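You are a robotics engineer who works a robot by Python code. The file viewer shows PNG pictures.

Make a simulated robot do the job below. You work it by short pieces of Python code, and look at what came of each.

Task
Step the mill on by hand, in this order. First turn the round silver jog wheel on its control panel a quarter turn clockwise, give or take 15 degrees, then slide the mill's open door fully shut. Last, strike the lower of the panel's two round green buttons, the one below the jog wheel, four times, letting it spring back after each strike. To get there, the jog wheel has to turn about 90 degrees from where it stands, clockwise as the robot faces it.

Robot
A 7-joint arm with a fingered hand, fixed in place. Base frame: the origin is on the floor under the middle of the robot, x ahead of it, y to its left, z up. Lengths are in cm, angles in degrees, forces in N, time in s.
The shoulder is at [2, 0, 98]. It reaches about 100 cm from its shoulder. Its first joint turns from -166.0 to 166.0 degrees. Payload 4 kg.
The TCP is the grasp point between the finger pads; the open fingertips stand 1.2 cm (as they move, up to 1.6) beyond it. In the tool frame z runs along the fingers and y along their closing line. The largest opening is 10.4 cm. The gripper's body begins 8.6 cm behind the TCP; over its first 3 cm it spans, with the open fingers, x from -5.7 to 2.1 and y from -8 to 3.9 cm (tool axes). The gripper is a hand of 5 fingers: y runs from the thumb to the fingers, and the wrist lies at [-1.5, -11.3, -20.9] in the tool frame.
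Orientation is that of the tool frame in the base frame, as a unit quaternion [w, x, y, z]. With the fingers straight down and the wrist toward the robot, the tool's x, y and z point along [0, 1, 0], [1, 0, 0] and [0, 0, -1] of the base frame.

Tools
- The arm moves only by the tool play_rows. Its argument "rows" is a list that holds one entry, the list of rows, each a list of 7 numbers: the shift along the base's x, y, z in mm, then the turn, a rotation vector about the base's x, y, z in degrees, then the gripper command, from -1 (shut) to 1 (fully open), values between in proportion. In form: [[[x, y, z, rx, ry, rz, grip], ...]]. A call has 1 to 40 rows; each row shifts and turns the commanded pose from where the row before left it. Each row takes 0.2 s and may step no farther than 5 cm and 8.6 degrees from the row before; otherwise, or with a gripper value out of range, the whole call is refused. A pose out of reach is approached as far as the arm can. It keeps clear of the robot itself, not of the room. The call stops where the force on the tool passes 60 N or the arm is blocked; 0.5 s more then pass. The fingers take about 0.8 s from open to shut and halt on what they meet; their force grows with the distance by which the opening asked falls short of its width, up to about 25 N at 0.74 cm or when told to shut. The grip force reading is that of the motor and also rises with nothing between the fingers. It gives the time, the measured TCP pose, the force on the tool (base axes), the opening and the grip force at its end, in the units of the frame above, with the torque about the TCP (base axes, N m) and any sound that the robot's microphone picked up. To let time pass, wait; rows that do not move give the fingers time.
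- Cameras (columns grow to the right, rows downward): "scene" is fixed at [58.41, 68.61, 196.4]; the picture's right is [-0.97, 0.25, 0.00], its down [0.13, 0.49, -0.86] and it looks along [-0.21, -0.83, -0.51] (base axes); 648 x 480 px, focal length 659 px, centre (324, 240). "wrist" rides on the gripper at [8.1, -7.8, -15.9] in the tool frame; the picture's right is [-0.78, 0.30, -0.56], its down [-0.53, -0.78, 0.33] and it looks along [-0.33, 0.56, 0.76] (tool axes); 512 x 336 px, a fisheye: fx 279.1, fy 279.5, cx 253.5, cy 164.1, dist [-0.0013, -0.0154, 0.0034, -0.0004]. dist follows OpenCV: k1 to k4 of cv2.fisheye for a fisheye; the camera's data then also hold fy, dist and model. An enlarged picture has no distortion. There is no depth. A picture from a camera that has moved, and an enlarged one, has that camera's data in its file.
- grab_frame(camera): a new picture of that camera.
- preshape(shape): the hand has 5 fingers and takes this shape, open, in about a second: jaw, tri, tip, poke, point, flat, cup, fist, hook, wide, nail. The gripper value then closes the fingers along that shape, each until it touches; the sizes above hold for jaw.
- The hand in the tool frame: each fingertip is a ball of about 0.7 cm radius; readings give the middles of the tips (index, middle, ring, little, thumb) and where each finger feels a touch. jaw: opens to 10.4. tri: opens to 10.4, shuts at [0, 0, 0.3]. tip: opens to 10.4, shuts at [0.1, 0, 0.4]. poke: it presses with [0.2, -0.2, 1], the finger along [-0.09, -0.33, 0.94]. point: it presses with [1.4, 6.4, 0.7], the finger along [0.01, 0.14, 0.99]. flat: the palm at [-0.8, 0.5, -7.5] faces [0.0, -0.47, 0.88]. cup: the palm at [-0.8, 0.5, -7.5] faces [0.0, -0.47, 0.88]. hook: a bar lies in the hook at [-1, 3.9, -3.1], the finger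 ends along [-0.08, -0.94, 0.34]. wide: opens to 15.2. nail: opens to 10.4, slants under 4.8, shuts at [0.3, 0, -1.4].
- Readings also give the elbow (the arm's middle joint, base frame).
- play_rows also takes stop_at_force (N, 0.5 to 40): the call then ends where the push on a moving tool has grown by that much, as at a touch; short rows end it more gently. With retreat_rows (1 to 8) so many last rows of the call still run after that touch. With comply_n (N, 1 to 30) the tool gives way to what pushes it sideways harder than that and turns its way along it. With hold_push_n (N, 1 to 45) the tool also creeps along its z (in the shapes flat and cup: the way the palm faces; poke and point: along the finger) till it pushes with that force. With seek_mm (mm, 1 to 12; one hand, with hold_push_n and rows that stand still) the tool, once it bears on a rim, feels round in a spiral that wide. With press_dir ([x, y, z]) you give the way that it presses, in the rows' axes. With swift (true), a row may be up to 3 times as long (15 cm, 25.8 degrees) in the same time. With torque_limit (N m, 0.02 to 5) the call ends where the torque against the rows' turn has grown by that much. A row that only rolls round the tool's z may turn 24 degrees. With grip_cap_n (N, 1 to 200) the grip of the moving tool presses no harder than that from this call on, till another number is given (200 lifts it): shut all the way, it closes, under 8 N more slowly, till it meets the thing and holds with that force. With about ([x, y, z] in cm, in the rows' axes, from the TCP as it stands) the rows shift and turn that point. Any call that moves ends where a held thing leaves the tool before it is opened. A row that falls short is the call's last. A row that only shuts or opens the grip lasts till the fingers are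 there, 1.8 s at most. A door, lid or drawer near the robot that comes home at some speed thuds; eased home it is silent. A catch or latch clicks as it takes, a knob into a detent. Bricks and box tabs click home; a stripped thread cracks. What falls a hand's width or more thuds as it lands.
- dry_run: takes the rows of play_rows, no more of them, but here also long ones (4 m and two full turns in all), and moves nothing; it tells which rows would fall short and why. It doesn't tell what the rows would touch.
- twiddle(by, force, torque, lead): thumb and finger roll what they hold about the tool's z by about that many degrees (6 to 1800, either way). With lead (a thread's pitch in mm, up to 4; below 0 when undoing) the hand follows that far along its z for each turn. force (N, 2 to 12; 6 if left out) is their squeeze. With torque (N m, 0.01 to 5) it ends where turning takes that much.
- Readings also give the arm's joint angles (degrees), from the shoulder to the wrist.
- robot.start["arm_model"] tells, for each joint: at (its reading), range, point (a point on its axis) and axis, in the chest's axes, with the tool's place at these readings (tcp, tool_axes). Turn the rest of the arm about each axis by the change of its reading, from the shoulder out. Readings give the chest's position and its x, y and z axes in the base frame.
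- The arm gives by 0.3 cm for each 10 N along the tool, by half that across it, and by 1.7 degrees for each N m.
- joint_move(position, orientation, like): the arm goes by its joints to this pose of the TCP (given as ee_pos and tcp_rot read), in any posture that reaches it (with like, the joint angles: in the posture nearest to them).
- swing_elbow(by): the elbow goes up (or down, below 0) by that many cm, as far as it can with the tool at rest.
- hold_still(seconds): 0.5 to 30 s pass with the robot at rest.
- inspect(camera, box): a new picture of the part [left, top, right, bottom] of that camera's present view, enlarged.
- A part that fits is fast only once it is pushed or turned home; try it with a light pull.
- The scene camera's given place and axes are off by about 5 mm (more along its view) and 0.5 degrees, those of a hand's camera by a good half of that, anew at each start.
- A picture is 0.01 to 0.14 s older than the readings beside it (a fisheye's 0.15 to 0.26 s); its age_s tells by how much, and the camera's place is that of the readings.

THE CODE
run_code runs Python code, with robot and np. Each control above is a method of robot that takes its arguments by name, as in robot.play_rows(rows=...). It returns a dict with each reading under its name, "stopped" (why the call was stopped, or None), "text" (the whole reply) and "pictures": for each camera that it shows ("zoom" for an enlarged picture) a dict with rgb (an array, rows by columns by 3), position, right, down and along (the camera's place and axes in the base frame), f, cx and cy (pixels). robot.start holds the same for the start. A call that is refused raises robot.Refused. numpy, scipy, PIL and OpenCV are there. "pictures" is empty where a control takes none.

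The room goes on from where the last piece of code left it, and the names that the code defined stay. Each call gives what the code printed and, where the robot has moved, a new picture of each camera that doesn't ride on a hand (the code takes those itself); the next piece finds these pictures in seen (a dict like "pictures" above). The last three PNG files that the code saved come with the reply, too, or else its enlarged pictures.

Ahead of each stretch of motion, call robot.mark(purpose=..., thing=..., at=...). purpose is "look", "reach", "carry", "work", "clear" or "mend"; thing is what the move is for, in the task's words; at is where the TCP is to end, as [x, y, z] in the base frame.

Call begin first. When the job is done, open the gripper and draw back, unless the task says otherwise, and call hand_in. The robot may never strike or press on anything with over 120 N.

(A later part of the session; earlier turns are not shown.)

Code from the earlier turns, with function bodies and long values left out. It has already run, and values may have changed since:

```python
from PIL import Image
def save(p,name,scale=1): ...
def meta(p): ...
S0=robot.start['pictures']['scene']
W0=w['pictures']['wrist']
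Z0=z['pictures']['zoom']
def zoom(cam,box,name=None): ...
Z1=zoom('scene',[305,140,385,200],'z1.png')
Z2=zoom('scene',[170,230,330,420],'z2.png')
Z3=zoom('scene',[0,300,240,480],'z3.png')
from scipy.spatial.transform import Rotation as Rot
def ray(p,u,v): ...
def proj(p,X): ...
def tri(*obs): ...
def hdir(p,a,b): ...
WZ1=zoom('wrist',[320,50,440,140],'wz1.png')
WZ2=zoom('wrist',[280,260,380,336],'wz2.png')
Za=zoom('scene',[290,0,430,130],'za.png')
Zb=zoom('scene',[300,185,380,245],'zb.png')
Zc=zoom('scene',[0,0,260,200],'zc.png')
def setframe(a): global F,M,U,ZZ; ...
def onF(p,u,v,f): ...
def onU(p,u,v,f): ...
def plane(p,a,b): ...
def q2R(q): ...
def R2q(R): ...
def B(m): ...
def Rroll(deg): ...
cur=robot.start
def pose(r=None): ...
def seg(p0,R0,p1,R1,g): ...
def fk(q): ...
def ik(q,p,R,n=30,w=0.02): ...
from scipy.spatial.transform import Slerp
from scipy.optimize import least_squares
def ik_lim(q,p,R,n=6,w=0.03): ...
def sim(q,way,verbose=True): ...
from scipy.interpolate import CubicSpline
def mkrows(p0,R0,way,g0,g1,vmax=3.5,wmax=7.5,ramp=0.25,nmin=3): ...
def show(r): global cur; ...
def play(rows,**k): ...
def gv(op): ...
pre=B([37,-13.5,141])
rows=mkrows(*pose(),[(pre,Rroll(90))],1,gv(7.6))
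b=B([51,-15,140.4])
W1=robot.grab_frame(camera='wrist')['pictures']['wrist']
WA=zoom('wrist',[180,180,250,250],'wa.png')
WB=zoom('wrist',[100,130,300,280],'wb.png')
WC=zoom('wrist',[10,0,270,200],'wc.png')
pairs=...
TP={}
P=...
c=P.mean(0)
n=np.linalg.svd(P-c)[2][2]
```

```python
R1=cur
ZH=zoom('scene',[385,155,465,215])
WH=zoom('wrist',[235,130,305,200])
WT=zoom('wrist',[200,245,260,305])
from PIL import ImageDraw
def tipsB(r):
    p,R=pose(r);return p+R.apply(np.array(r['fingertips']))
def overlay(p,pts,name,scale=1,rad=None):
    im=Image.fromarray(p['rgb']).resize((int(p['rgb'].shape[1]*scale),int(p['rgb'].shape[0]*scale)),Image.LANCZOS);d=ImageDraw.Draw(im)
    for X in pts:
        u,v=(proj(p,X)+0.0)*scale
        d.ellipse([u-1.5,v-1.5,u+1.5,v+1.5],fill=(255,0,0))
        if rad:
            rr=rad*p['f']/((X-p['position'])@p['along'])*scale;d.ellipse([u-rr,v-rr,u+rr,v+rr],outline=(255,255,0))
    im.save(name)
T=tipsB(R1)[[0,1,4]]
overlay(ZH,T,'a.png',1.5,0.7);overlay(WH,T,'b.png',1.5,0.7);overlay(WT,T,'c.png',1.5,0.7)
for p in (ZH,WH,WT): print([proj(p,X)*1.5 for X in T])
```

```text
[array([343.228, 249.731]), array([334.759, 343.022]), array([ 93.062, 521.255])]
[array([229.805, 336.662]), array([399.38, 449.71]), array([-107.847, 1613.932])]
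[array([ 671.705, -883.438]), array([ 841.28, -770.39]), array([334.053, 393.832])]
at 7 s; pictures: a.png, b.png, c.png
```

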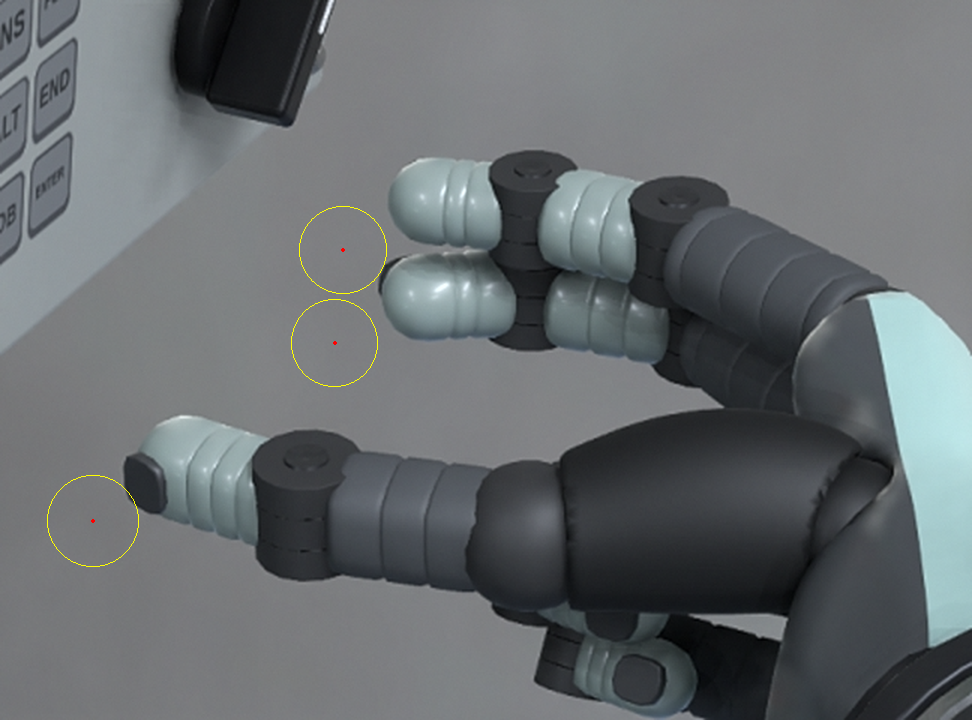

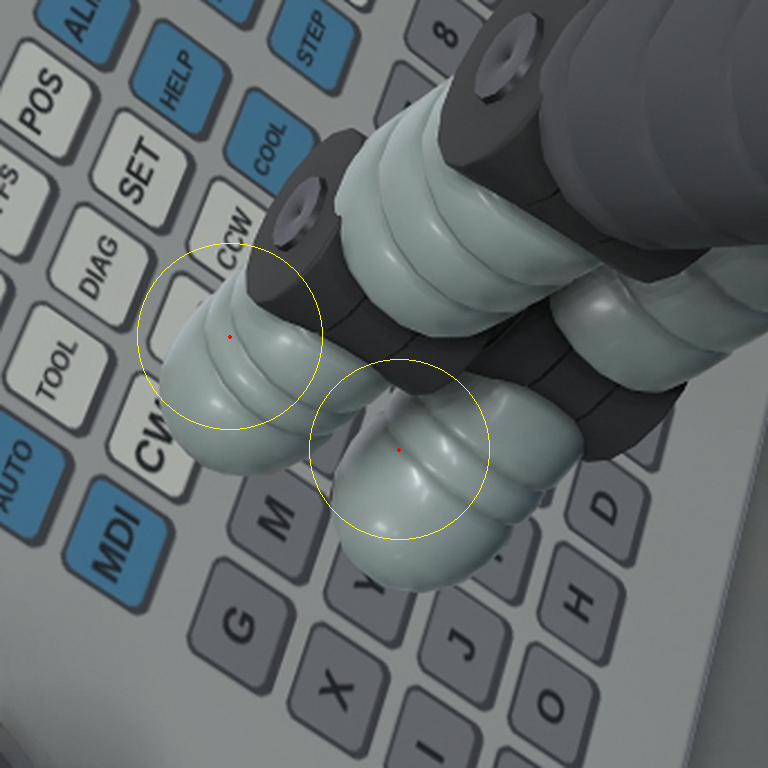

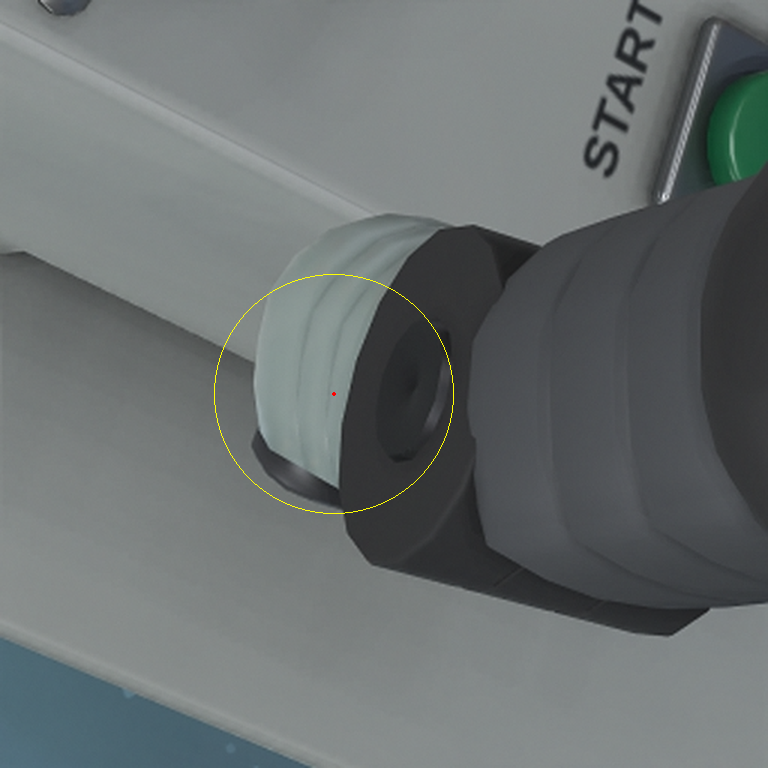

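```python
# tag wrist pictures with the tool rotation at which they were taken
def tag(r,*ps):
    for p in ps: p['toolR']=pose(r)[1]
tag(robot.start,W0,WZ1,WZ2);tag(R1,W1,WA,WB,WC,WH,WT)
def corr(p,x):
    q=dict(p)
    if 'toolR' in p: dR=Rot.from_rotvec(p['toolR'].apply(np.radians(x[9:12])));dp=p['toolR'].apply(x[6:9])
    else: dR=Rot.from_rotvec(np.radians(x[3:6]));dp=x[0:3]
    q['position']=p['position']+dp
    for k in ('right','down','along'): q[k]=dR.apply(p[k])
    return q
plane_pts=['screw mid','screw up','screw top','screw top2','screw bot2','screen BL','screen TL','screen BR','keyN','keyF1']
poff={k:(0.1 if 'screw' in k else 0.15 if 'screen' in k else 0.2) for k in plane_pts}
pairs['knob top']=[(Z2,409,333),(WZ2,312,237)]
pairs['ratchet tip']=[(Z2,500,457),(WZ2,68,384)]
known=[(ZH,432/1.5,201/1.5,T[0],0.15),(ZH,427/1.5,296/1.5,T[1],0.15),(ZH,187/1.5,464/1.5,T[2],0.15),
       (WH,247/1.5,388/1.5,T[0],0.3),(WH,420/1.5,503/1.5,T[1],0.3),(WT,370/1.5,340/1.5,T[2],0.22)]
def bundle(verbose=True):
    names=list(pairs);X0=np.array([tri(*pairs[k])[0] for k in names])
    def res(v):
        x=v[:12];az=np.radians(v[12]);f0=v[13];X=v[14:].reshape(-1,3);r=[]
        r+=list(x[0:3]/0.5)+list(x[3:6]/0.45)+list(x[6:9]/0.25)+list(x[9:12]/0.28)
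        Fv=np.array([np.sin(az),-np.cos(az),0])
        for k,Xi in zip(names,X):
            for p,u,w in pairs[k]:
                s=max(1.0,p['f']/(279 if 'toolR' in p else 659)*0.3)*(3 if k in('start top','knob top','ratchet tip') else 1)
                r+=list((proj(corr(p,x),Xi)-[u,w])/s)
            if k in plane_pts: r.append((Xi@Fv+poff[k]-f0)/0.08)
        for p,u,w,Xk,s in known:
            pc=corr(p,x);r+=list((proj(pc,Xk)-[u,w])*((Xk-pc['position'])@pc['along'])/p['f']/s)
        return np.array(r)
    sol=least_squares(res,np.r_[np.zeros(12),44,58,X0.ravel()])
    v=sol.x;cov=np.linalg.inv(sol.jac.T@sol.jac)
    print('cam err',v[:12],'az',v[12],'+-',cov[12,12]**.5,'F0',v[13],'cost',sol.cost,len(sol.fun)-len(v))
    setframe(v[12]);out={}
    for i,k in enumerate(names):
        out[k]=v[14+3*i:17+3*i];C=M@cov[14+3*i:17+3*i,14+3*i:17+3*i]@M.T
        if verbose: print(k,M@out[k],np.sqrt(np.diag(C)))
    return v[:12],v[13],out
XC,F0,TP=bundle()
```

```text
cam err [ 0.292  0.072 -0.279  0.172 -0.25   0.477  0.203 -0.059  0.052 -0.039
 -0.049 -0.027] az 44.5788930465429 +- 0.40418382128861763 F0 60.09581485210719 cost 17.9527125369157 38
screw mid [ 59.987 -16.981 136.039] [0.209 0.204 0.136]
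screw up [ 60.006 -16.953 151.   ] [0.208 0.21  0.119]
screw top [ 60.016 -16.962 166.755] [0.21  0.235 0.139]
screw top2 [ 60.048 -31.308 167.212] [0.234 0.301 0.147]
screw bot2 [ 60.006 -31.83  120.514] [0.24  0.301 0.217]
screen BL [ 59.846 -29.225 143.61 ] [0.231 0.266 0.136]
screen TL [ 59.871 -29.39  165.029] [0.229 0.289 0.141]
screen BR [ 59.946 -58.823 143.74 ] [0.367 0.612 0.234]
keyN [ 59.931 -30.463 123.325] [0.236 0.289 0.203]
keyF1 [ 59.952 -30.482 139.808] [0.237 0.276 0.149]
pin tip [ 54.583 -20.748 136.085] [0.204 0.21  0.137]
cap centre [ 56.55  -22.365 135.318] [0.216 0.223 0.142]
hold top [ 59.02  -25.062 124.527] [0.247 0.271 0.201]
poweron top [ 59.173 -19.654 145.558] [0.229 0.221 0.125]
poweroff top [ 59.372 -25.358 145.564] [0.245 0.253 0.131]
start top [ 59.005 -19.544 124.589] [0.399 0.373 0.337]
knob top [64.264 -7.833 89.425] [0.913 0.778 1.028]
ratchet tip [ 61.263 -19.088  64.892] [1.24  1.396 2.06 ]
at 7 s; pictures: none, as the robot has not moved
```

```python
def circ(c,r,n=72):
    t=np.linspace(0,2*np.pi,n+1);return [B(np.array(c)+[0,r*np.cos(a),r*np.sin(a)]) for a in t]
def draw(p,curves,name,scale=1.5):
    pc=corr(p,XC);im=Image.fromarray(p['rgb']).resize((int(p['rgb'].shape[1]*scale),int(p['rgb'].shape[0]*scale)),Image.LANCZOS);d=ImageDraw.Draw(im)
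    for cv in curves: d.line([tuple(proj(pc,X)*scale) for X in cv],fill=(255,0,0),width=1)
    im.save(name)
def fitc(obs,x0):
    def res(v):
        r=[]
        for p,pts in obs:
            for u,w in pts:
                m=onF(corr(p,XC),u,w,v[0]);r.append(np.hypot(m[1]-v[1],m[2]-v[2])-v[3])
        return r
    s=least_squares(res,x0);return s.x,np.abs(s.fun).max()
print('cap',fitc([(WA,[(258,190),(330,113),(423,215),(350,295),(280,133),(400,145),(405,270)]),(Z1,[(277,290),(300,337),(332,192),(354,230),(335,312),(298,220)])],[56.5,-22.4,135.3,2]))
print('hub base',fitc([(WA,[(194,215),(210,160),(215,285),(260,327),(310,341),(250,118)]),(Z1,[(214,275),(225,222),(250,175),(280,155),(222,325),(245,348)])],[58.5,-22.4,135.3,2.6]))
print('dial',fitc([(WA,[(136,205),(160,130),(215,80),(270,68),(150,290),(210,368),(290,393),(360,372)]),(Z1,[(156,270),(175,185),(210,132),(255,112),(170,350),(210,377)])],[59.5,-22.4,135.3,3.6]))
c0=np.array([0,-22.4,135.3])
cv=[circ(c0+[56.55,0,0],1.85),circ(c0+[56.8,0,0],2.4),circ(c0+[58.5,0,0],2.55),circ(c0+[60.1,0,0],4.1)]
draw(WA,cv,'a.png');draw(Z1,cv,'b.png')
```

```text
cap (array([ 56.575, -22.437, 135.262,   2.023]), np.float64(0.08109451020145775))
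hub base (array([ 58.189, -22.335, 135.323,   2.602]), np.float64(0.08996796766749826))
dial (array([ 59.549, -22.623, 135.128,   3.689]), np.float64(0.16321006084134604))
at 7 s; pictures: a.png, b.png
```

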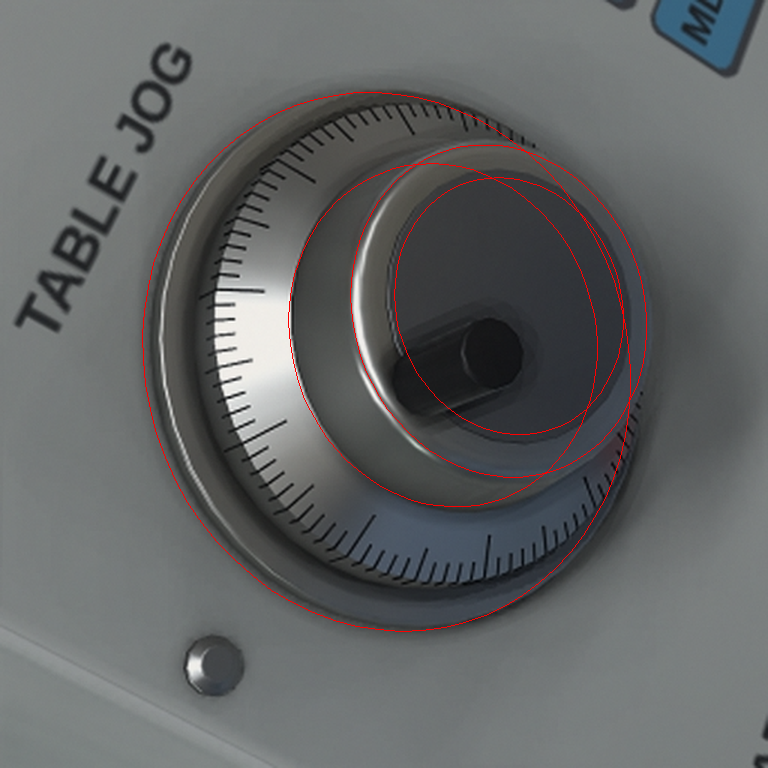

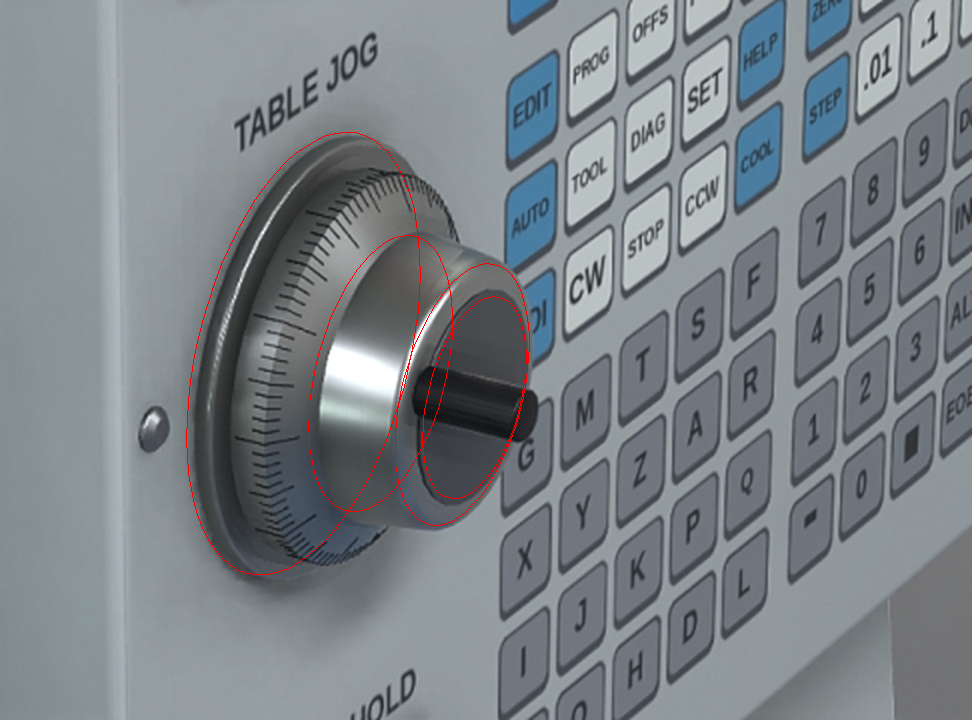

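```python
wc=np.array([57.3,-22.38,135.3])
robot.mark(purpose='reach',thing='jog wheel',at=[float(x) for x in B(wc)])
rows=mkrows(*pose(),[(B([46,-20.8,136.3]),Rroll(90)),(B([52,wc[1],wc[2]]),Rroll(90))],gv(7.6),gv(7.6),vmax=2.5)
print(len(rows),robot.dry_run(rows=[rows+[seg(B([52,0,0]),Rroll(90),B([57.3,0,0]),Rroll(90),0),seg(b,Rroll(90),b,Rroll(185),0)]])['text'])
R2=play(rows)
W2=robot.grab_frame(camera='wrist')['pictures']['wrist'];save(W2,'w2.png',2)
u,v=proj(W2,B([57,wc[1],wc[2]]))
WD=zoom('wrist',[int(u-55),int(v-55),int(u+55),int(v+55)]);tag(R2,W2,WD)
draw(WD,[circ([56.575,wc[1],wc[2]],2.02),circ([58.3,wc[1],wc[2]],2.58),circ([60.1,wc[1],wc[2]],4.1)],'a.png')
WE=zoom('wrist',[60,90,300,330],'we.png');tag(R2,WE)
```

```text
10 every row is in reach
fingertips at the last pose, as now bent (base frame): [[24.2, -57.1, 130.7], [25.5, -55.8, 130.8], [22.2, -50.8, 136.2], [22.5, -49.6, 136.4], [24.2, -57.0, 139.8]]
stopped: None | t 9.2 | mach [ 51.883 -22.332 135.42 ] | F(mach) [-0.71   0.419  0.2  ] | T [-0.007 -0.007  0.   ] | open 7.63 grip 0.1
time: 9.2
ee_pos: [20.51, -52.63, 135.42]
tcp_rot: [0.275, 0.65, -0.273, 0.654]
force: [-0.2, 0.8, 0.2]
torque: [-0.01, 0.0, 0.0]
opening: 7.63
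gripper_force: 0.1
shape: tri
fingertips: [[0.85, 4.48, 0.35], [-0.87, 4.57, 0.42], [-2.48, -0.66, -5.49], [-3.63, -0.75, -6.1], [0.01, -4.67, 0.27]]
joint angles: [122.4, -13.4, 44.6, 101.5, 70.0, -4.2, 29.6]
elbow: [6.83, 7.87, 135.23]
joints allow a turn about the tool's z of: [0.0, 0.0]
chest position: [0.01, -0.02, 97.99]
chest axes: [[1.0, 0.0, 0.0], [0.0, 1.0, 0.0], [0.0, 0.0, 1.0]]
at 9 s; pictures: scene, w2.png, a.png, we.png
```

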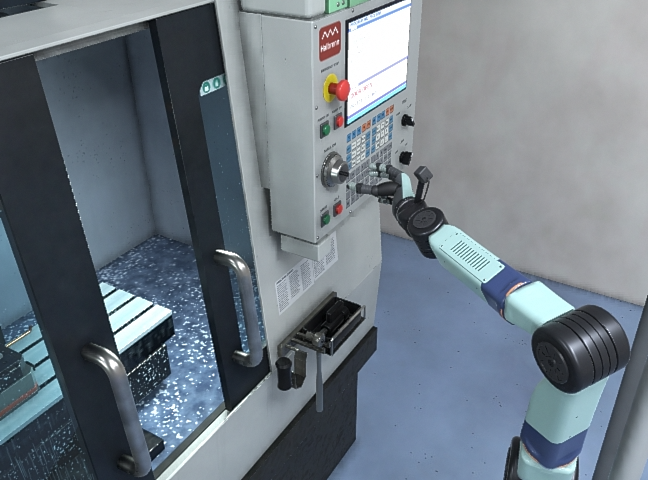

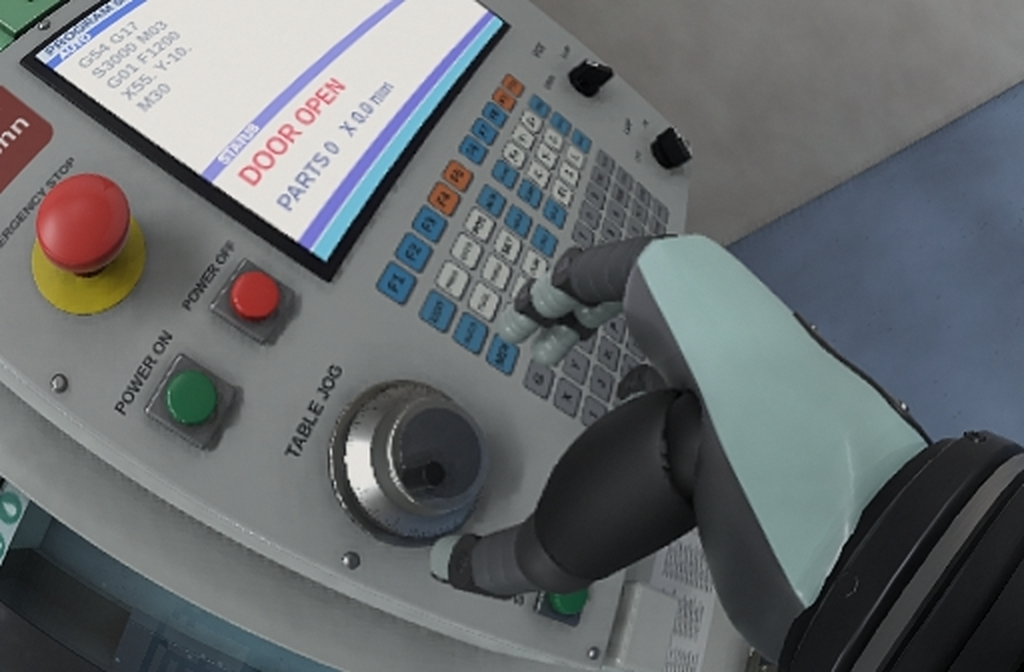

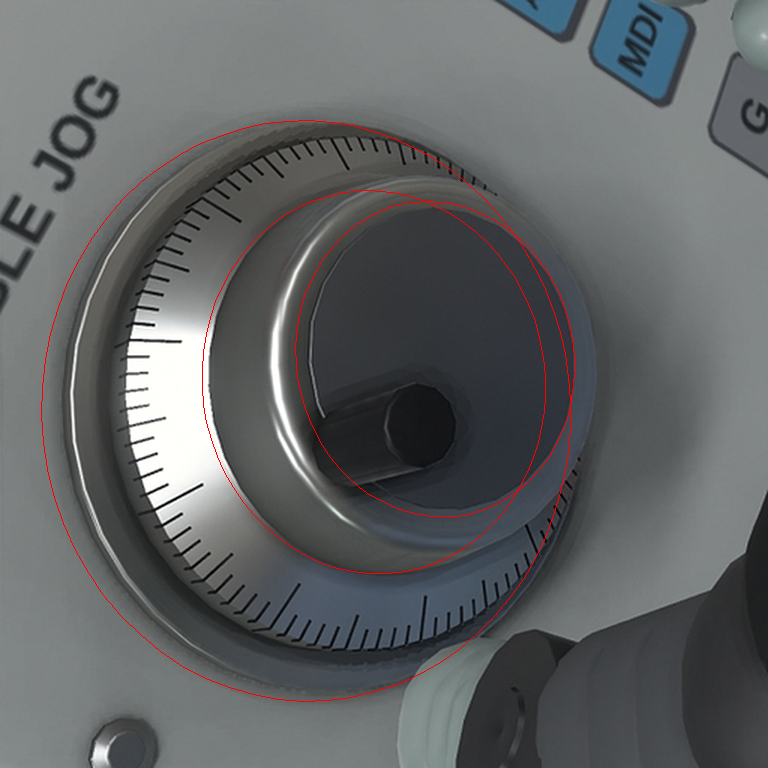

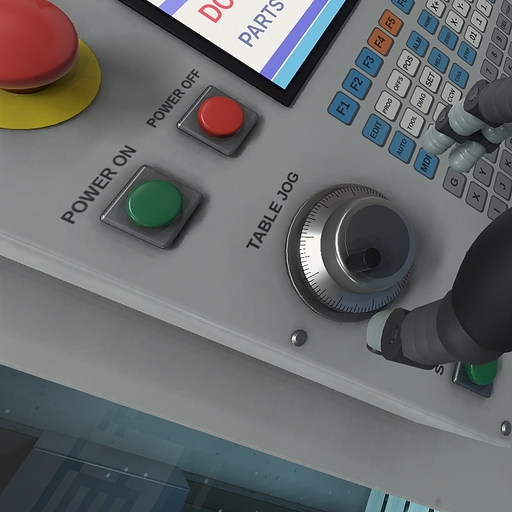

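```python
pairs['screw mid'].append((WD,122/1.5,749/1.5))
pairs['pin tip'].append((WD,420/1.5,425/1.5))
pairs['cap centre'].append((WD,441/1.5,358/1.5))
pairs['poweron top'].append((WE,154,203))
pairs['poweroff top'].append((WE,222,115))
pairs['keyF1'].append((WE,345,106))
pairs['screen BL'].append((WE,284,89))
pairs['screw up'].append((W2,59/2,383/2))
pairs['screw top2'].append((W2,44/2,25/2))
pairs['screw bot']=[(Zb,149,421),(WE,506,428)];plane_pts.append('screw bot');poff['screw bot']=0.1
XC,F0,TP=bundle()
qc=np.array(cur['joint angles'])
def simroll(q,c,r0,r1):
    p,R=fk(q)[:2];sl=Slerp([0,1],Rot.concatenate([R,Rroll(r0)]))
    for s in np.linspace(0,1,11)[1:]: q,e=ik_lim(q,p+(c-p)*s,sl(s),3,w=0.0)
    print('grip',q.round(0))
    for a in np.linspace(r0,r1,46)[1:]:
        q,e=ik_lim(q,c,Rroll(a),3,w=0.0)
        if abs((a-r0)%10)<0.1: print(round(a),q.round(0),round(e,2))
simroll(qc,B(wc),90,180)
simroll(qc,B(wc),60,150)
for r0,r1 in((90,185),(60,155),(110,205)):
    p,R=pose();rows=mkrows(p,R,[(B(wc),Rroll(r0))],0,0)+mkrows(B(wc),Rroll(r0),[(B(wc),Rroll(r1))],0,0,wmax=6)
    print(r0,robot.dry_run(rows=[rows])['text'])
```

```text
cam err [ 0.536  0.848  0.16   0.157 -0.315  0.525  0.323  0.118 -0.028  0.007
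 -0.177  0.114] az 44.77326527268631 +- 0.3729183783705322 F0 60.49195590994284 cost 34.41220623730442 58
screw mid [ 60.413 -17.509 135.853] [0.165 0.144 0.115]
screw up [ 60.413 -17.466 150.983] [0.167 0.163 0.113]
screw top [ 60.382 -17.454 166.917] [0.172 0.198 0.126]
screw top2 [ 60.448 -32.053 167.331] [0.194 0.232 0.132]
screw bot2 [ 60.405 -32.522 120.088] [0.203 0.22  0.176]
screen BL [ 60.238 -29.864 143.483] [0.191 0.185 0.117]
screen TL [ 60.241 -30.056 165.15 ] [0.194 0.237 0.128]
screen BR [ 60.343 -59.996 143.531] [0.331 0.5   0.212]
keyN [ 60.331 -31.137 122.939] [0.199 0.211 0.166]
keyF1 [ 60.363 -31.292 139.614] [0.199 0.192 0.125]
pin tip [ 54.91  -21.252 135.886] [0.171 0.154 0.119]
cap centre [ 56.87  -22.853 135.152] [0.181 0.159 0.121]
hold top [ 59.412 -25.65  124.173] [0.217 0.216 0.175]
poweron top [ 59.603 -20.189 145.436] [0.179 0.156 0.11 ]
poweroff top [ 59.812 -25.983 145.426] [0.198 0.177 0.113]
start top [ 59.387 -20.037 124.262] [0.385 0.349 0.328]
knob top [64.933 -8.451 88.889] [0.87  0.714 0.962]
ratchet tip [ 62.286 -20.301  63.361] [1.133 1.204 1.845]
screw bot [ 60.385 -17.491 120.526] [0.168 0.158 0.16 ]
grip [131.  -3.  64.  95.  80. -15.  13.]
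100 [128.  -3.  61.  92. 115. -16. -13.] 0.0
110 [123.  -2.  56.  88. 139. -20. -30.] 0.0
120 [120.  -1.  54.  85. 155. -26. -38.] 0.0
130 [121.   0.  54.  82. 164. -32. -41.] 1.46
140 [142.   5.  80.  78. 164. -39. -35.] 0.0
150 [140.  10.  81.  75. 164. -45. -29.] 0.0
160 [138.  15.  83.  71. 164. -51. -24.] 0.0
170 [136.  20.  86.  68. 164. -56. -18.] 0.0
180 [134.  24.  88.  65. 164. -60. -12.] 0.0
grip [101.   1.  34. 101.  20. -31.  44.]
70 [100.   0.  34.  99.  34. -25.  40.] 0.0
80 [100.  -1.  34.  97.  53. -20.  30.] 0.0
90 [101.  -2.  35.  95.  80. -17.  11.] 0.0
100 [100.  -2.  34.  92. 111. -17. -11.] 0.0
110 [ 98.  -1.  32.  88. 136. -21. -28.] 0.0
120 [ 97.  -1.  31.  85. 153. -26. -37.] 0.0
130 [ 98.   0.  31.  82. 164. -32. -41.] 1.91
140 [142.   5.  80.  78. 164. -39. -35.] 0.0
150 [140.  10.  81.  75. 164. -45. -29.] 0.0
90 every row is in reach
fingertips at the last pose, as now bent (base frame): [[24.5, -57.1, 130.6], [25.8, -55.9, 130.7], [22.4, -50.9, 136.1], [22.7, -49.7, 136.3], [24.5, -57.0, 139.7]]
60 every row is in reach
fingertips at the last pose, as now bent (base frame): [[22.9, -58.7, 131.4], [24.1, -57.5, 130.6], [22.5, -50.8, 134.7], [22.8, -49.6, 134.3], [26.1, -55.4, 139.3]]
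110 every row is in reach
fingertips at the last pose, as now bent (base frame): [[25.6, -56.0, 130.7], [26.8, -54.8, 131.4], [22.1, -51.2, 136.8], [22.3, -50.1, 137.4], [23.4, -58.1, 139.3]]
at 9 s; pictures: scene
```

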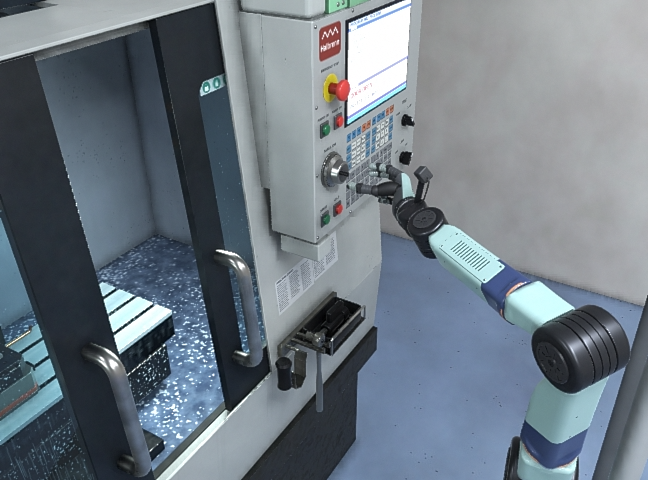

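```python
wc=np.array([57.55,-22.8,135.18])
simroll(qc,B(wc),0,90)
p,R=pose()
rows=mkrows(p,R,[(B([54.5,wc[1],wc[2]]),Rroll(35)),(B(wc),Rroll(0))],gv(7.6),gv(7.6),wmax=7.5)
print(len(rows),robot.dry_run(rows=[rows+mkrows(B(wc),Rroll(0),[(B(wc),Rroll(95))],0,0,wmax=6)])['text'])
```

```text
grip [ 85.  11.   4.  96. -32. -64.  38.]
10 [ 84.  10.   5.  98. -25. -59.  41.] 0.0
20 [ 83.   8.   7. 100. -18. -55.  44.] 0.0
30 [ 82.   6.   8. 101. -10. -49.  46.] 0.0
40 [ 81.   5.   9. 101.  -2. -43.  47.] 0.0
50 [ 80.   3.  10. 101.   8. -37.  47.] 0.0
60 [ 79.   2.  10. 100.  19. -31.  46.] 0.0
70 [ 78.   1.  11.  99.  33. -25.  41.] 0.0
80 [ 77.  -0.  11.  97.  52. -20.  30.] 0.0
90 [ 77.  -1.  12.  94.  79. -17.  12.] 0.0
16 every row is in reach
fingertips at the last pose, as now bent (base frame): [[21.5, -60.5, 135.5], [21.6, -60.4, 133.7], [21.2, -52.4, 132.6], [20.9, -51.8, 131.5], [27.9, -54.0, 135.4]]
at 9 s; pictures: scene
```

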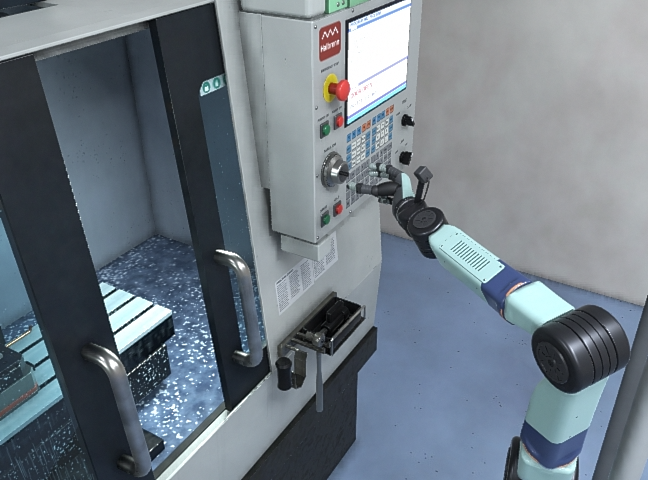

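```python
robot.mark(purpose='reach',thing='jog wheel',at=[float(x) for x in B(wc)])
rows=mkrows(p,R,[(B([54.6,wc[1],wc[2]]),Rroll(18)),(B(wc),Rroll(0))],gv(7.6),gv(7.6),vmax=1.0,wmax=7.5)
print(len(rows))
R3=play(rows,stop_at_force=10)
W3=robot.grab_frame(camera='wrist')['pictures']['wrist'];save(W3,'w3.png',2)
u,v=proj(W3,B([57,wc[1],wc[2]]))
WF=zoom('wrist',[int(u-70),int(v-70),int(u+70),int(v+70)]);tag(R3,W3,WF)
draw(WF,[circ([56.87,wc[1],wc[2]],2.02),circ([58.6,wc[1],wc[2]],2.6)],'a.png')
Z4=zoom('scene',[305,140,385,200],'z4.png')
```

```text
17
stopped: None | t 13.5 | mach [ 57.762 -22.809 135.   ] | F(mach) [-0.145  0.989  1.2  ] | T [ 0.007  0.021 -0.01 ] | open 7.63 grip 0.0
time: 13.5
ee_pos: [24.49, -57.07, 135.0]
tcp_rot: [0.652, 0.656, 0.266, 0.271]
force: [0.6, 0.8, 1.2]
torque: [0.02, 0.01, -0.01]
opening: 7.63
gripper_force: 0.0
shape: tri
fingertips: [[0.85, 4.48, 0.35], [-0.87, 4.57, 0.42], [-2.48, -0.66, -5.49], [-3.63, -0.75, -6.1], [0.01, -4.67, 0.27]]
joint angles: [93.5, 11.6, 14.4, 96.4, -32.2, -62.8, 36.0]
elbow: [1.28, -7.72, 135.18]
joints allow a turn about the tool's z of: [80.0, -200.0]
chest position: [0.01, -0.02, 97.99]
chest axes: [[1.0, 0.0, 0.0], [0.0, 1.0, 0.0], [0.0, 0.0, 1.0]]
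at 14 s; pictures: scene, w3.png, a.png, z4.png
```

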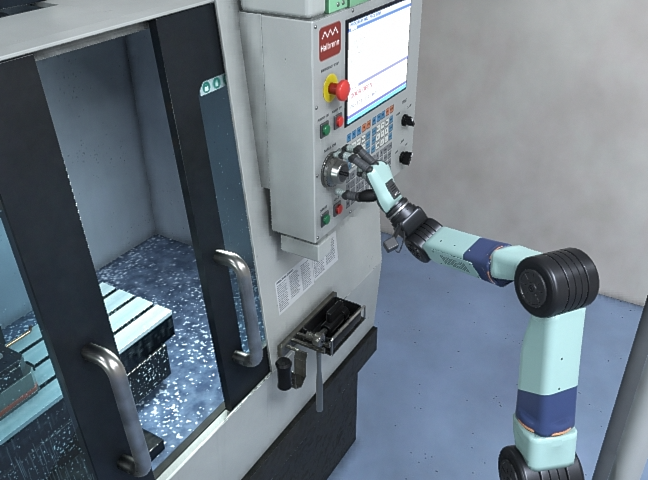

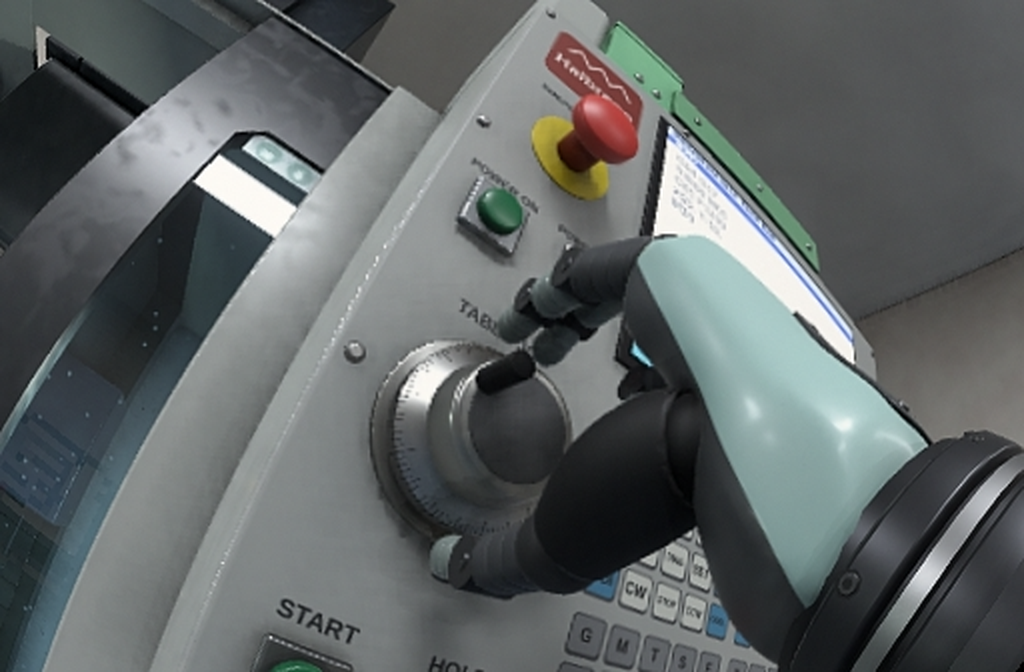

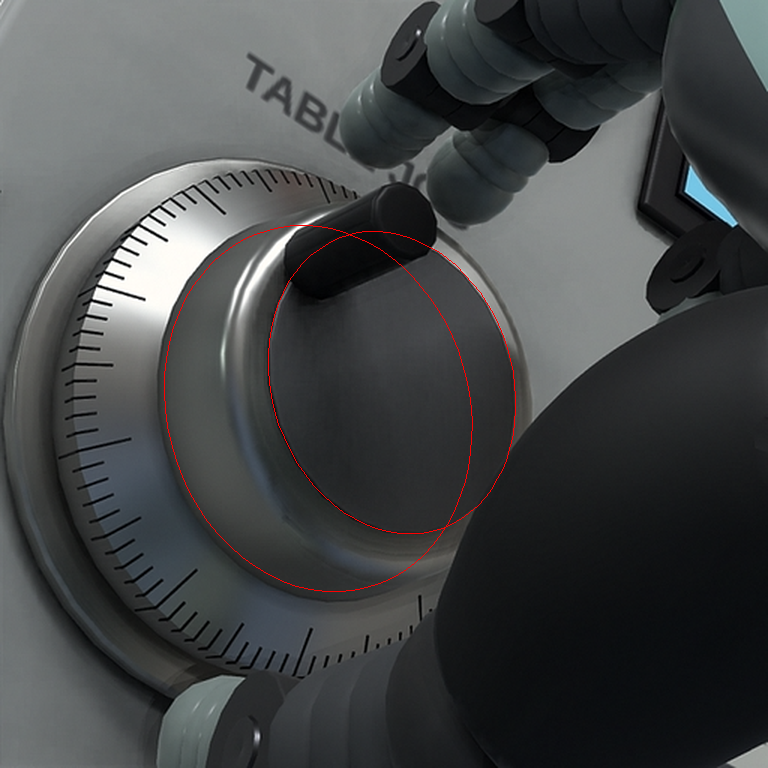

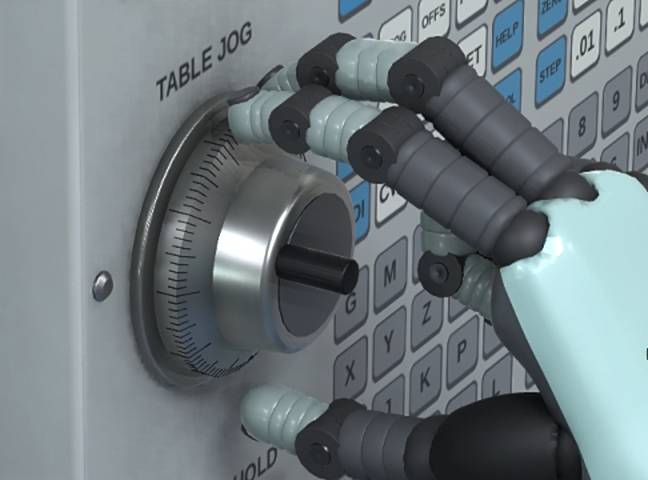

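```python
wc=np.array([57.6,-22.8,135.14])
p,R=pose();dp=(B(wc)-p)*10
robot.mark(purpose='reach',thing='jog wheel',at=[float(x) for x in B(wc)])
R4=play([[float(dp[0]),float(dp[1]),float(dp[2]),0,0,0,gv(6.0)],[0,0,0,0,0,0,-1]],grip_cap_n=15)
W4=robot.grab_frame(camera='wrist')['pictures']['wrist']
WG=zoom('wrist',[int(u-70),int(v-70),int(u+70),int(v+70)],'wg.png');tag(R4,W4,WG)
Z5=zoom('scene',[305,140,385,200],'z5.png')
p,R=pose();print(robot.dry_run(rows=[mkrows(p,R,[(p,Rot.from_rotvec(F*np.radians(93))*R)],-1,-1,wmax=5.5)])['text'])
```

```text
stopped: None | t 15.6 | mach [ 57.486 -22.704 135.16 ] | F(mach) [-0.99  -0.004  0.   ] | T [ 0.043 -0.071 -0.02 ] | open 4.91 grip 4.6
time: 15.6
ee_pos: [24.37, -56.8, 135.16]
tcp_rot: [0.653, 0.655, 0.266, 0.271]
force: [-0.7, 0.7, 0.0]
torque: [-0.02, -0.08, -0.02]
opening: 4.91
gripper_force: 4.6
shape: tri
fingertips: [[0.87, 3.06, 0.38], [-0.93, 3.33, 0.27], [-2.46, -0.7, -5.9], [-3.59, -0.67, -6.47], [-0.06, -3.23, 0.26]]
touch: [[0.81, 2.57, 0.5], [-0.49, 3.16, 1.02], -, -, [0.01, -2.64, 0.32]]
joint angles: [93.6, 11.3, 14.3, 96.6, -32.2, -62.8, 36.2]
elbow: [1.34, -7.11, 135.27]
joints allow a turn about the tool's z of: [80.0, -200.0]
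chest position: [0.01, -0.02, 97.99]
chest axes: [[1.0, 0.0, 0.0], [0.0, 1.0, -0.0001], [0.0, 0.0001, 1.0]]
every row is in reach
fingertips at the last pose, as now bent (base frame): [[22.4, -59.4, 135.9], [22.2, -59.4, 134.1], [20.8, -52.1, 132.7], [20.4, -51.6, 131.6], [26.8, -54.9, 135.3]]
at 16 s; pictures: scene, wg.png, z5.png
```

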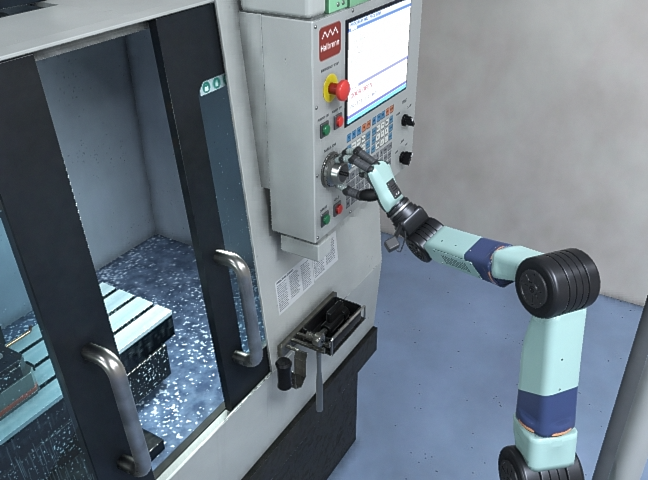

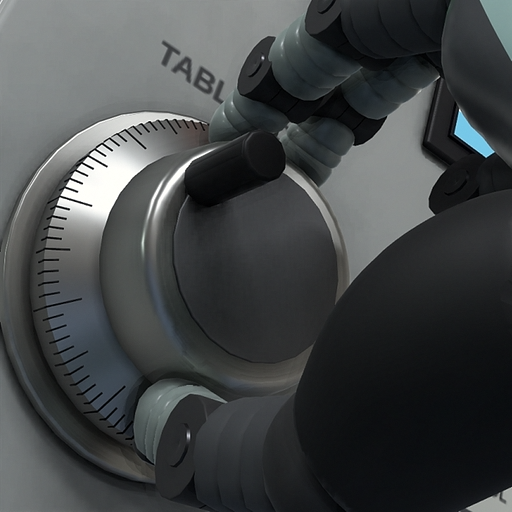

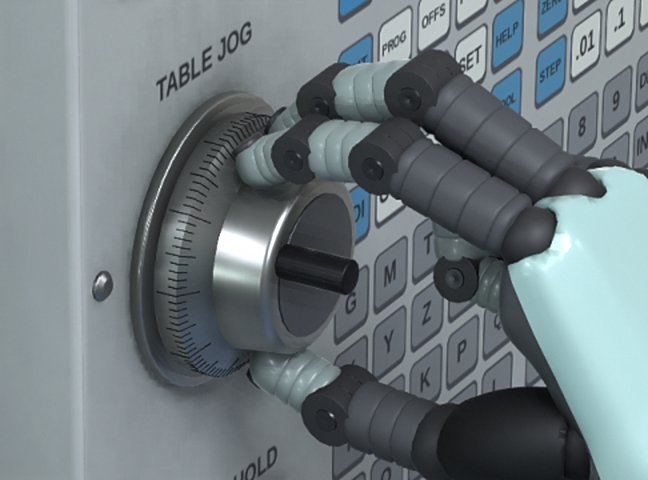

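```python
p,R=pose()
robot.mark(purpose='work',thing='jog wheel',at=[float(x) for x in p])
rows=[[0,0,0,0,0,0,-1]]+mkrows(p,R,[(p,Rot.from_rotvec(F*np.radians(91))*R)],-1,-1,wmax=5.5,ramp=0.2)
R5=play(rows,torque_limit=1.0)
W5=robot.grab_frame(camera='wrist')['pictures']['wrist'];save(W5,'w5.png',2)
WI=zoom('wrist',[int(u-70),int(v-70),int(u+70),int(v+70)],'wi.png');tag(R5,W5,WI)
Z6=zoom('scene',[305,140,385,200],'z6.png')
```

```text
stopped: None | t 20.4 | mach [ 57.451 -22.74  135.2  ] | F(mach) [-2.125  0.84  -0.8  ] | T [-0.035 -0.007 -0.03 ] | open 4.7 grip 5.1
time: 20.4
ee_pos: [24.32, -56.8, 135.2]
tcp_rot: [0.267, 0.65, -0.278, 0.655]
force: [-0.9, 2.1, -0.8]
torque: [-0.03, 0.02, -0.03]
opening: 4.7
gripper_force: 5.1
shape: tri
fingertips: [[0.94, 2.99, 0.48], [-0.86, 3.19, 0.33], [-2.55, -0.71, -6.02], [-3.68, -0.71, -6.63], [-0.06, -3.23, 0.26]]
touch: [[0.79, 2.47, 0.5], [-0.49, 3.08, 1.08], -, -, [-0.13, -2.62, 0.35]]
joint angles: [84.4, -0.9, 18.9, 94.1, 81.6, -17.0, 10.1]
elbow: [1.81, 0.62, 135.79]
joints allow a turn about the tool's z of: [0.0, 0.0]
chest position: [0.01, -0.01, 97.99]
chest axes: [[1.0, 0.0, 0.0], [0.0, 1.0, -0.0001], [0.0, 0.0001, 1.0]]
at 20 s; pictures: scene, w5.png, wi.png, z6.png
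```

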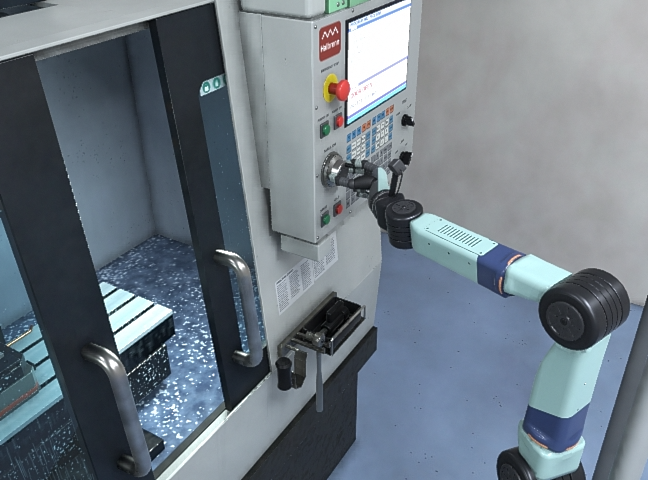

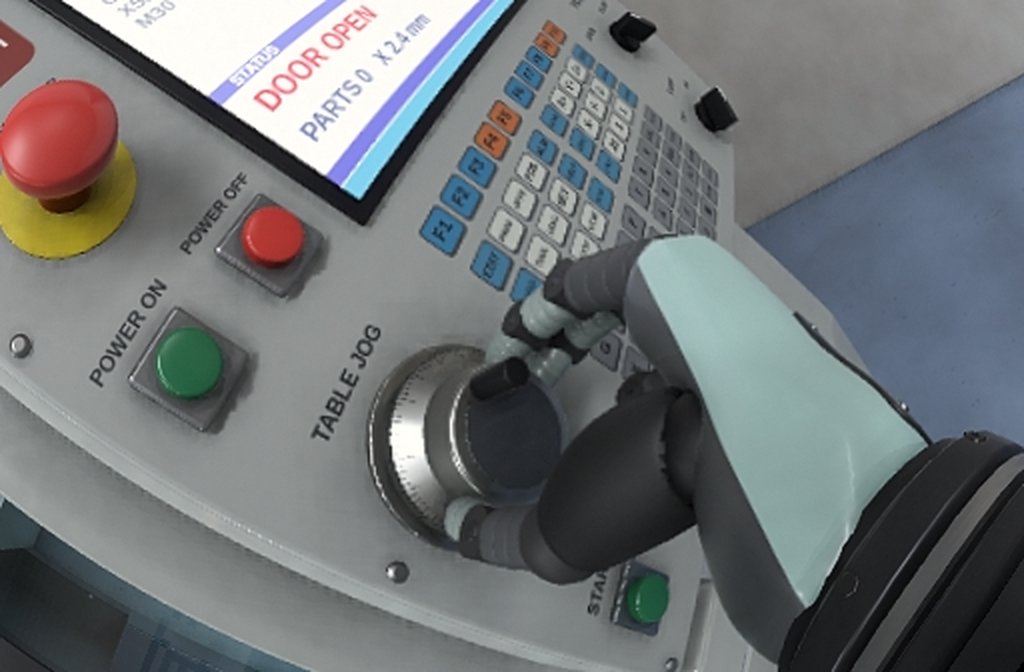

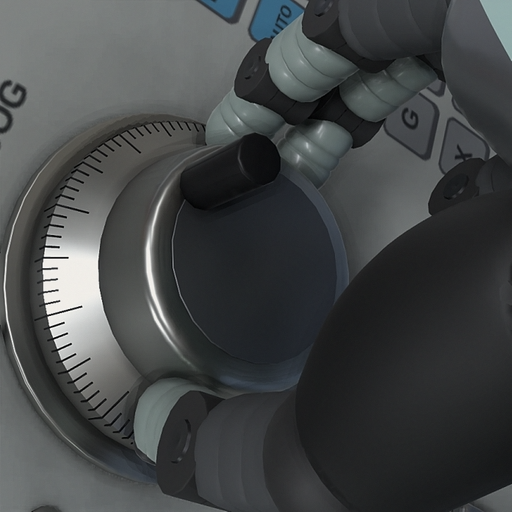

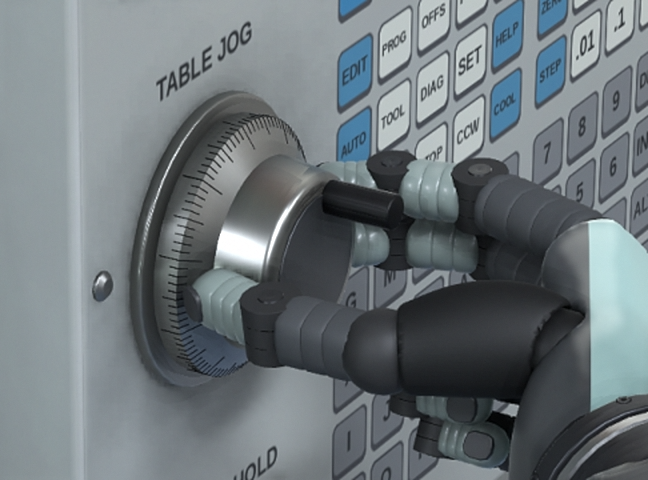

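```python
C=lambda p: corr(p,XC)
def pinang(X): m=M@X;return np.degrees(np.arctan2(-(m[1]+22.82),m[2]-135.14)),np.hypot(m[1]+22.82,m[2]-135.14),m
print('pin before',pinang(TP['pin tip']));print('pin after',pinang(tri((C(Z6),395,210),(C(WI),260,158))[0]))
Xm,e=tri((C(Z3),240,138),(C(WZ1),340,250));print('L mount',M@Xm,e)
n1=np.cross(ray(C(Z3),413,478),ray(C(Zc),80,130));n1/=np.linalg.norm(n1);d1=n1@C(S0)['position']
n2,d2=plane(C(WZ1),(190,420),(511,282))
for z in (80,100,120,170): print('L edge',M@np.linalg.solve(np.array([n1,n2,[0,0,1]]),[d1,d2,z]))
WS=None
print('sticker icon1',[ (M@X,e) for X,e in [tri((C(Zc),496,209),(C(W1),113/2,502/2),(C(W3),266/2,153/2))]])
print('sticker icon2',[ (M@X,e) for X,e in [tri((C(Zc),520,198),(C(W1),128/2,470/2),(C(W3),300/2,175/2))]])
Z7=zoom('scene',[200,235,280,295],'z7.png');Z8=zoom('scene',[205,325,285,385],'z8.png');Z9=zoom('scene',[90,330,250,480],'z9.png')
```

```text
pin before (np.float64(-64.54903020101338), np.float64(1.7368849939312991), array([ 54.91 , -21.252, 135.886]))
pin after (np.float64(22.244028844316553), np.float64(1.9412141813964312), array([ 54.842, -23.555, 136.937]))
L mount [ 74.213  36.064 120.568] [0.3, 0.3]
L edge [71.622 30.005 80.   ]
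L edge [ 73.652  29.846 100.   ]
L edge [ 75.682  29.686 120.   ]
L edge [ 80.757  29.288 170.   ]
sticker icon1 [(array([ 78.862,  -5.755, 155.346]), [0.21, 0.13, 0.33])]
sticker icon2 [(array([ 79.016,  -9.219, 155.452]), [0.06, 0.25, 0.28])]
at 20 s; pictures: z7.png, z8.png, z9.png
```

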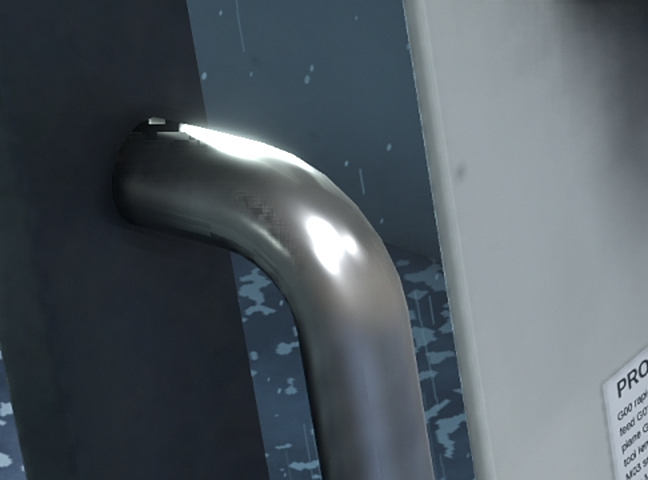

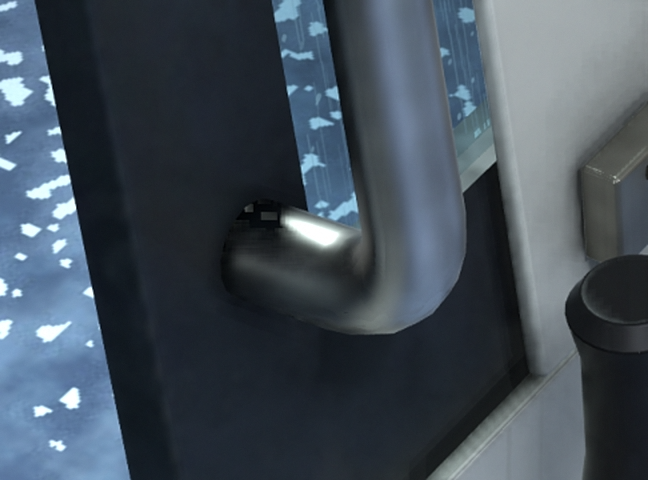

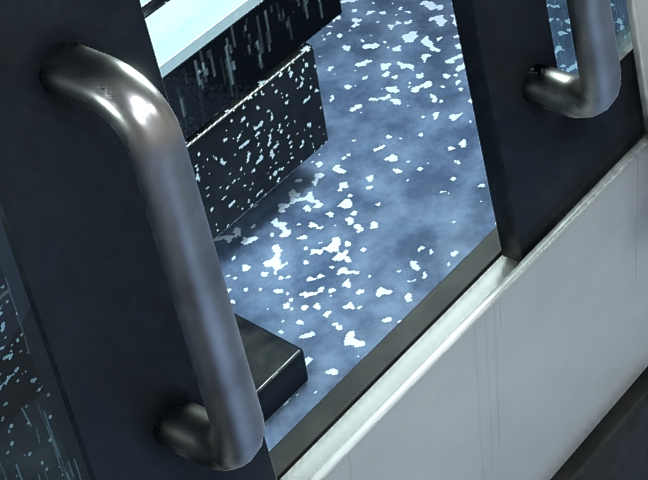

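```python
def onDoor(p,u,v,f120=75.3,sl=0.1015):
    p=C(p);o=M@p['position'];r=M@ray(p,u,v)
    t=(f120+sl*(o[2]-120)-o[0])/(r[0]-sl*r[2]);return o+t*r
for nm,p,u_,v_ in [('R top mount',Z7,148,172),('R bot mount',Z8,254,252),('L top mount',Z9,68,75),('L bot mount',Z9,180,430),('R edge bot',Z9,521,259),('R edge top',Zc,374,46),('L edge bot',Z9,278,478),('L edge top',Zc,80,130),('frame corner',Z8,530,375)]:
    print(nm,onDoor(p,u_,v_))
uR=onDoor(Z7,148,172)[1];uL=onDoor(Z9,68,75)[1]
print('R bar',onU(C(Z7),374,450,uR),onU(C(Z8),388,30,uR),onU(C(Z8),410,190,uR))
print('L bar',onU(C(Z9),170,200,uL),onU(C(Z9),222,380,uL))
X=B(onU(C(Z7),374,450,uR));print('dia',108/Z7['f']*((X-Z7['position'])@Z7['along']))
```

```text
R top mount [ 75.289  -0.316 119.893]
R bot mount [72.558 -0.041 92.981]
L top mount [ 75.199  35.605 119.007]
L bot mount [72.443 35.719 91.856]
R edge bot [71.265  4.938 80.246]
R edge top [ 80.394   3.789 170.19 ]
L edge bot [71.457 30.08  82.139]
L edge top [ 80.38   29.546 170.052]
frame corner [ 71.25  -11.209  80.098]
R bar [ 68.159  -0.316 113.271] [ 67.073  -0.316 103.367] [66.714 -0.316 97.712]
L bar [ 68.661  35.605 112.85 ] [67.507 35.605 99.076]
dia 2.9145973672425165
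at 20 s; pictures: none, as the robot has not moved
```

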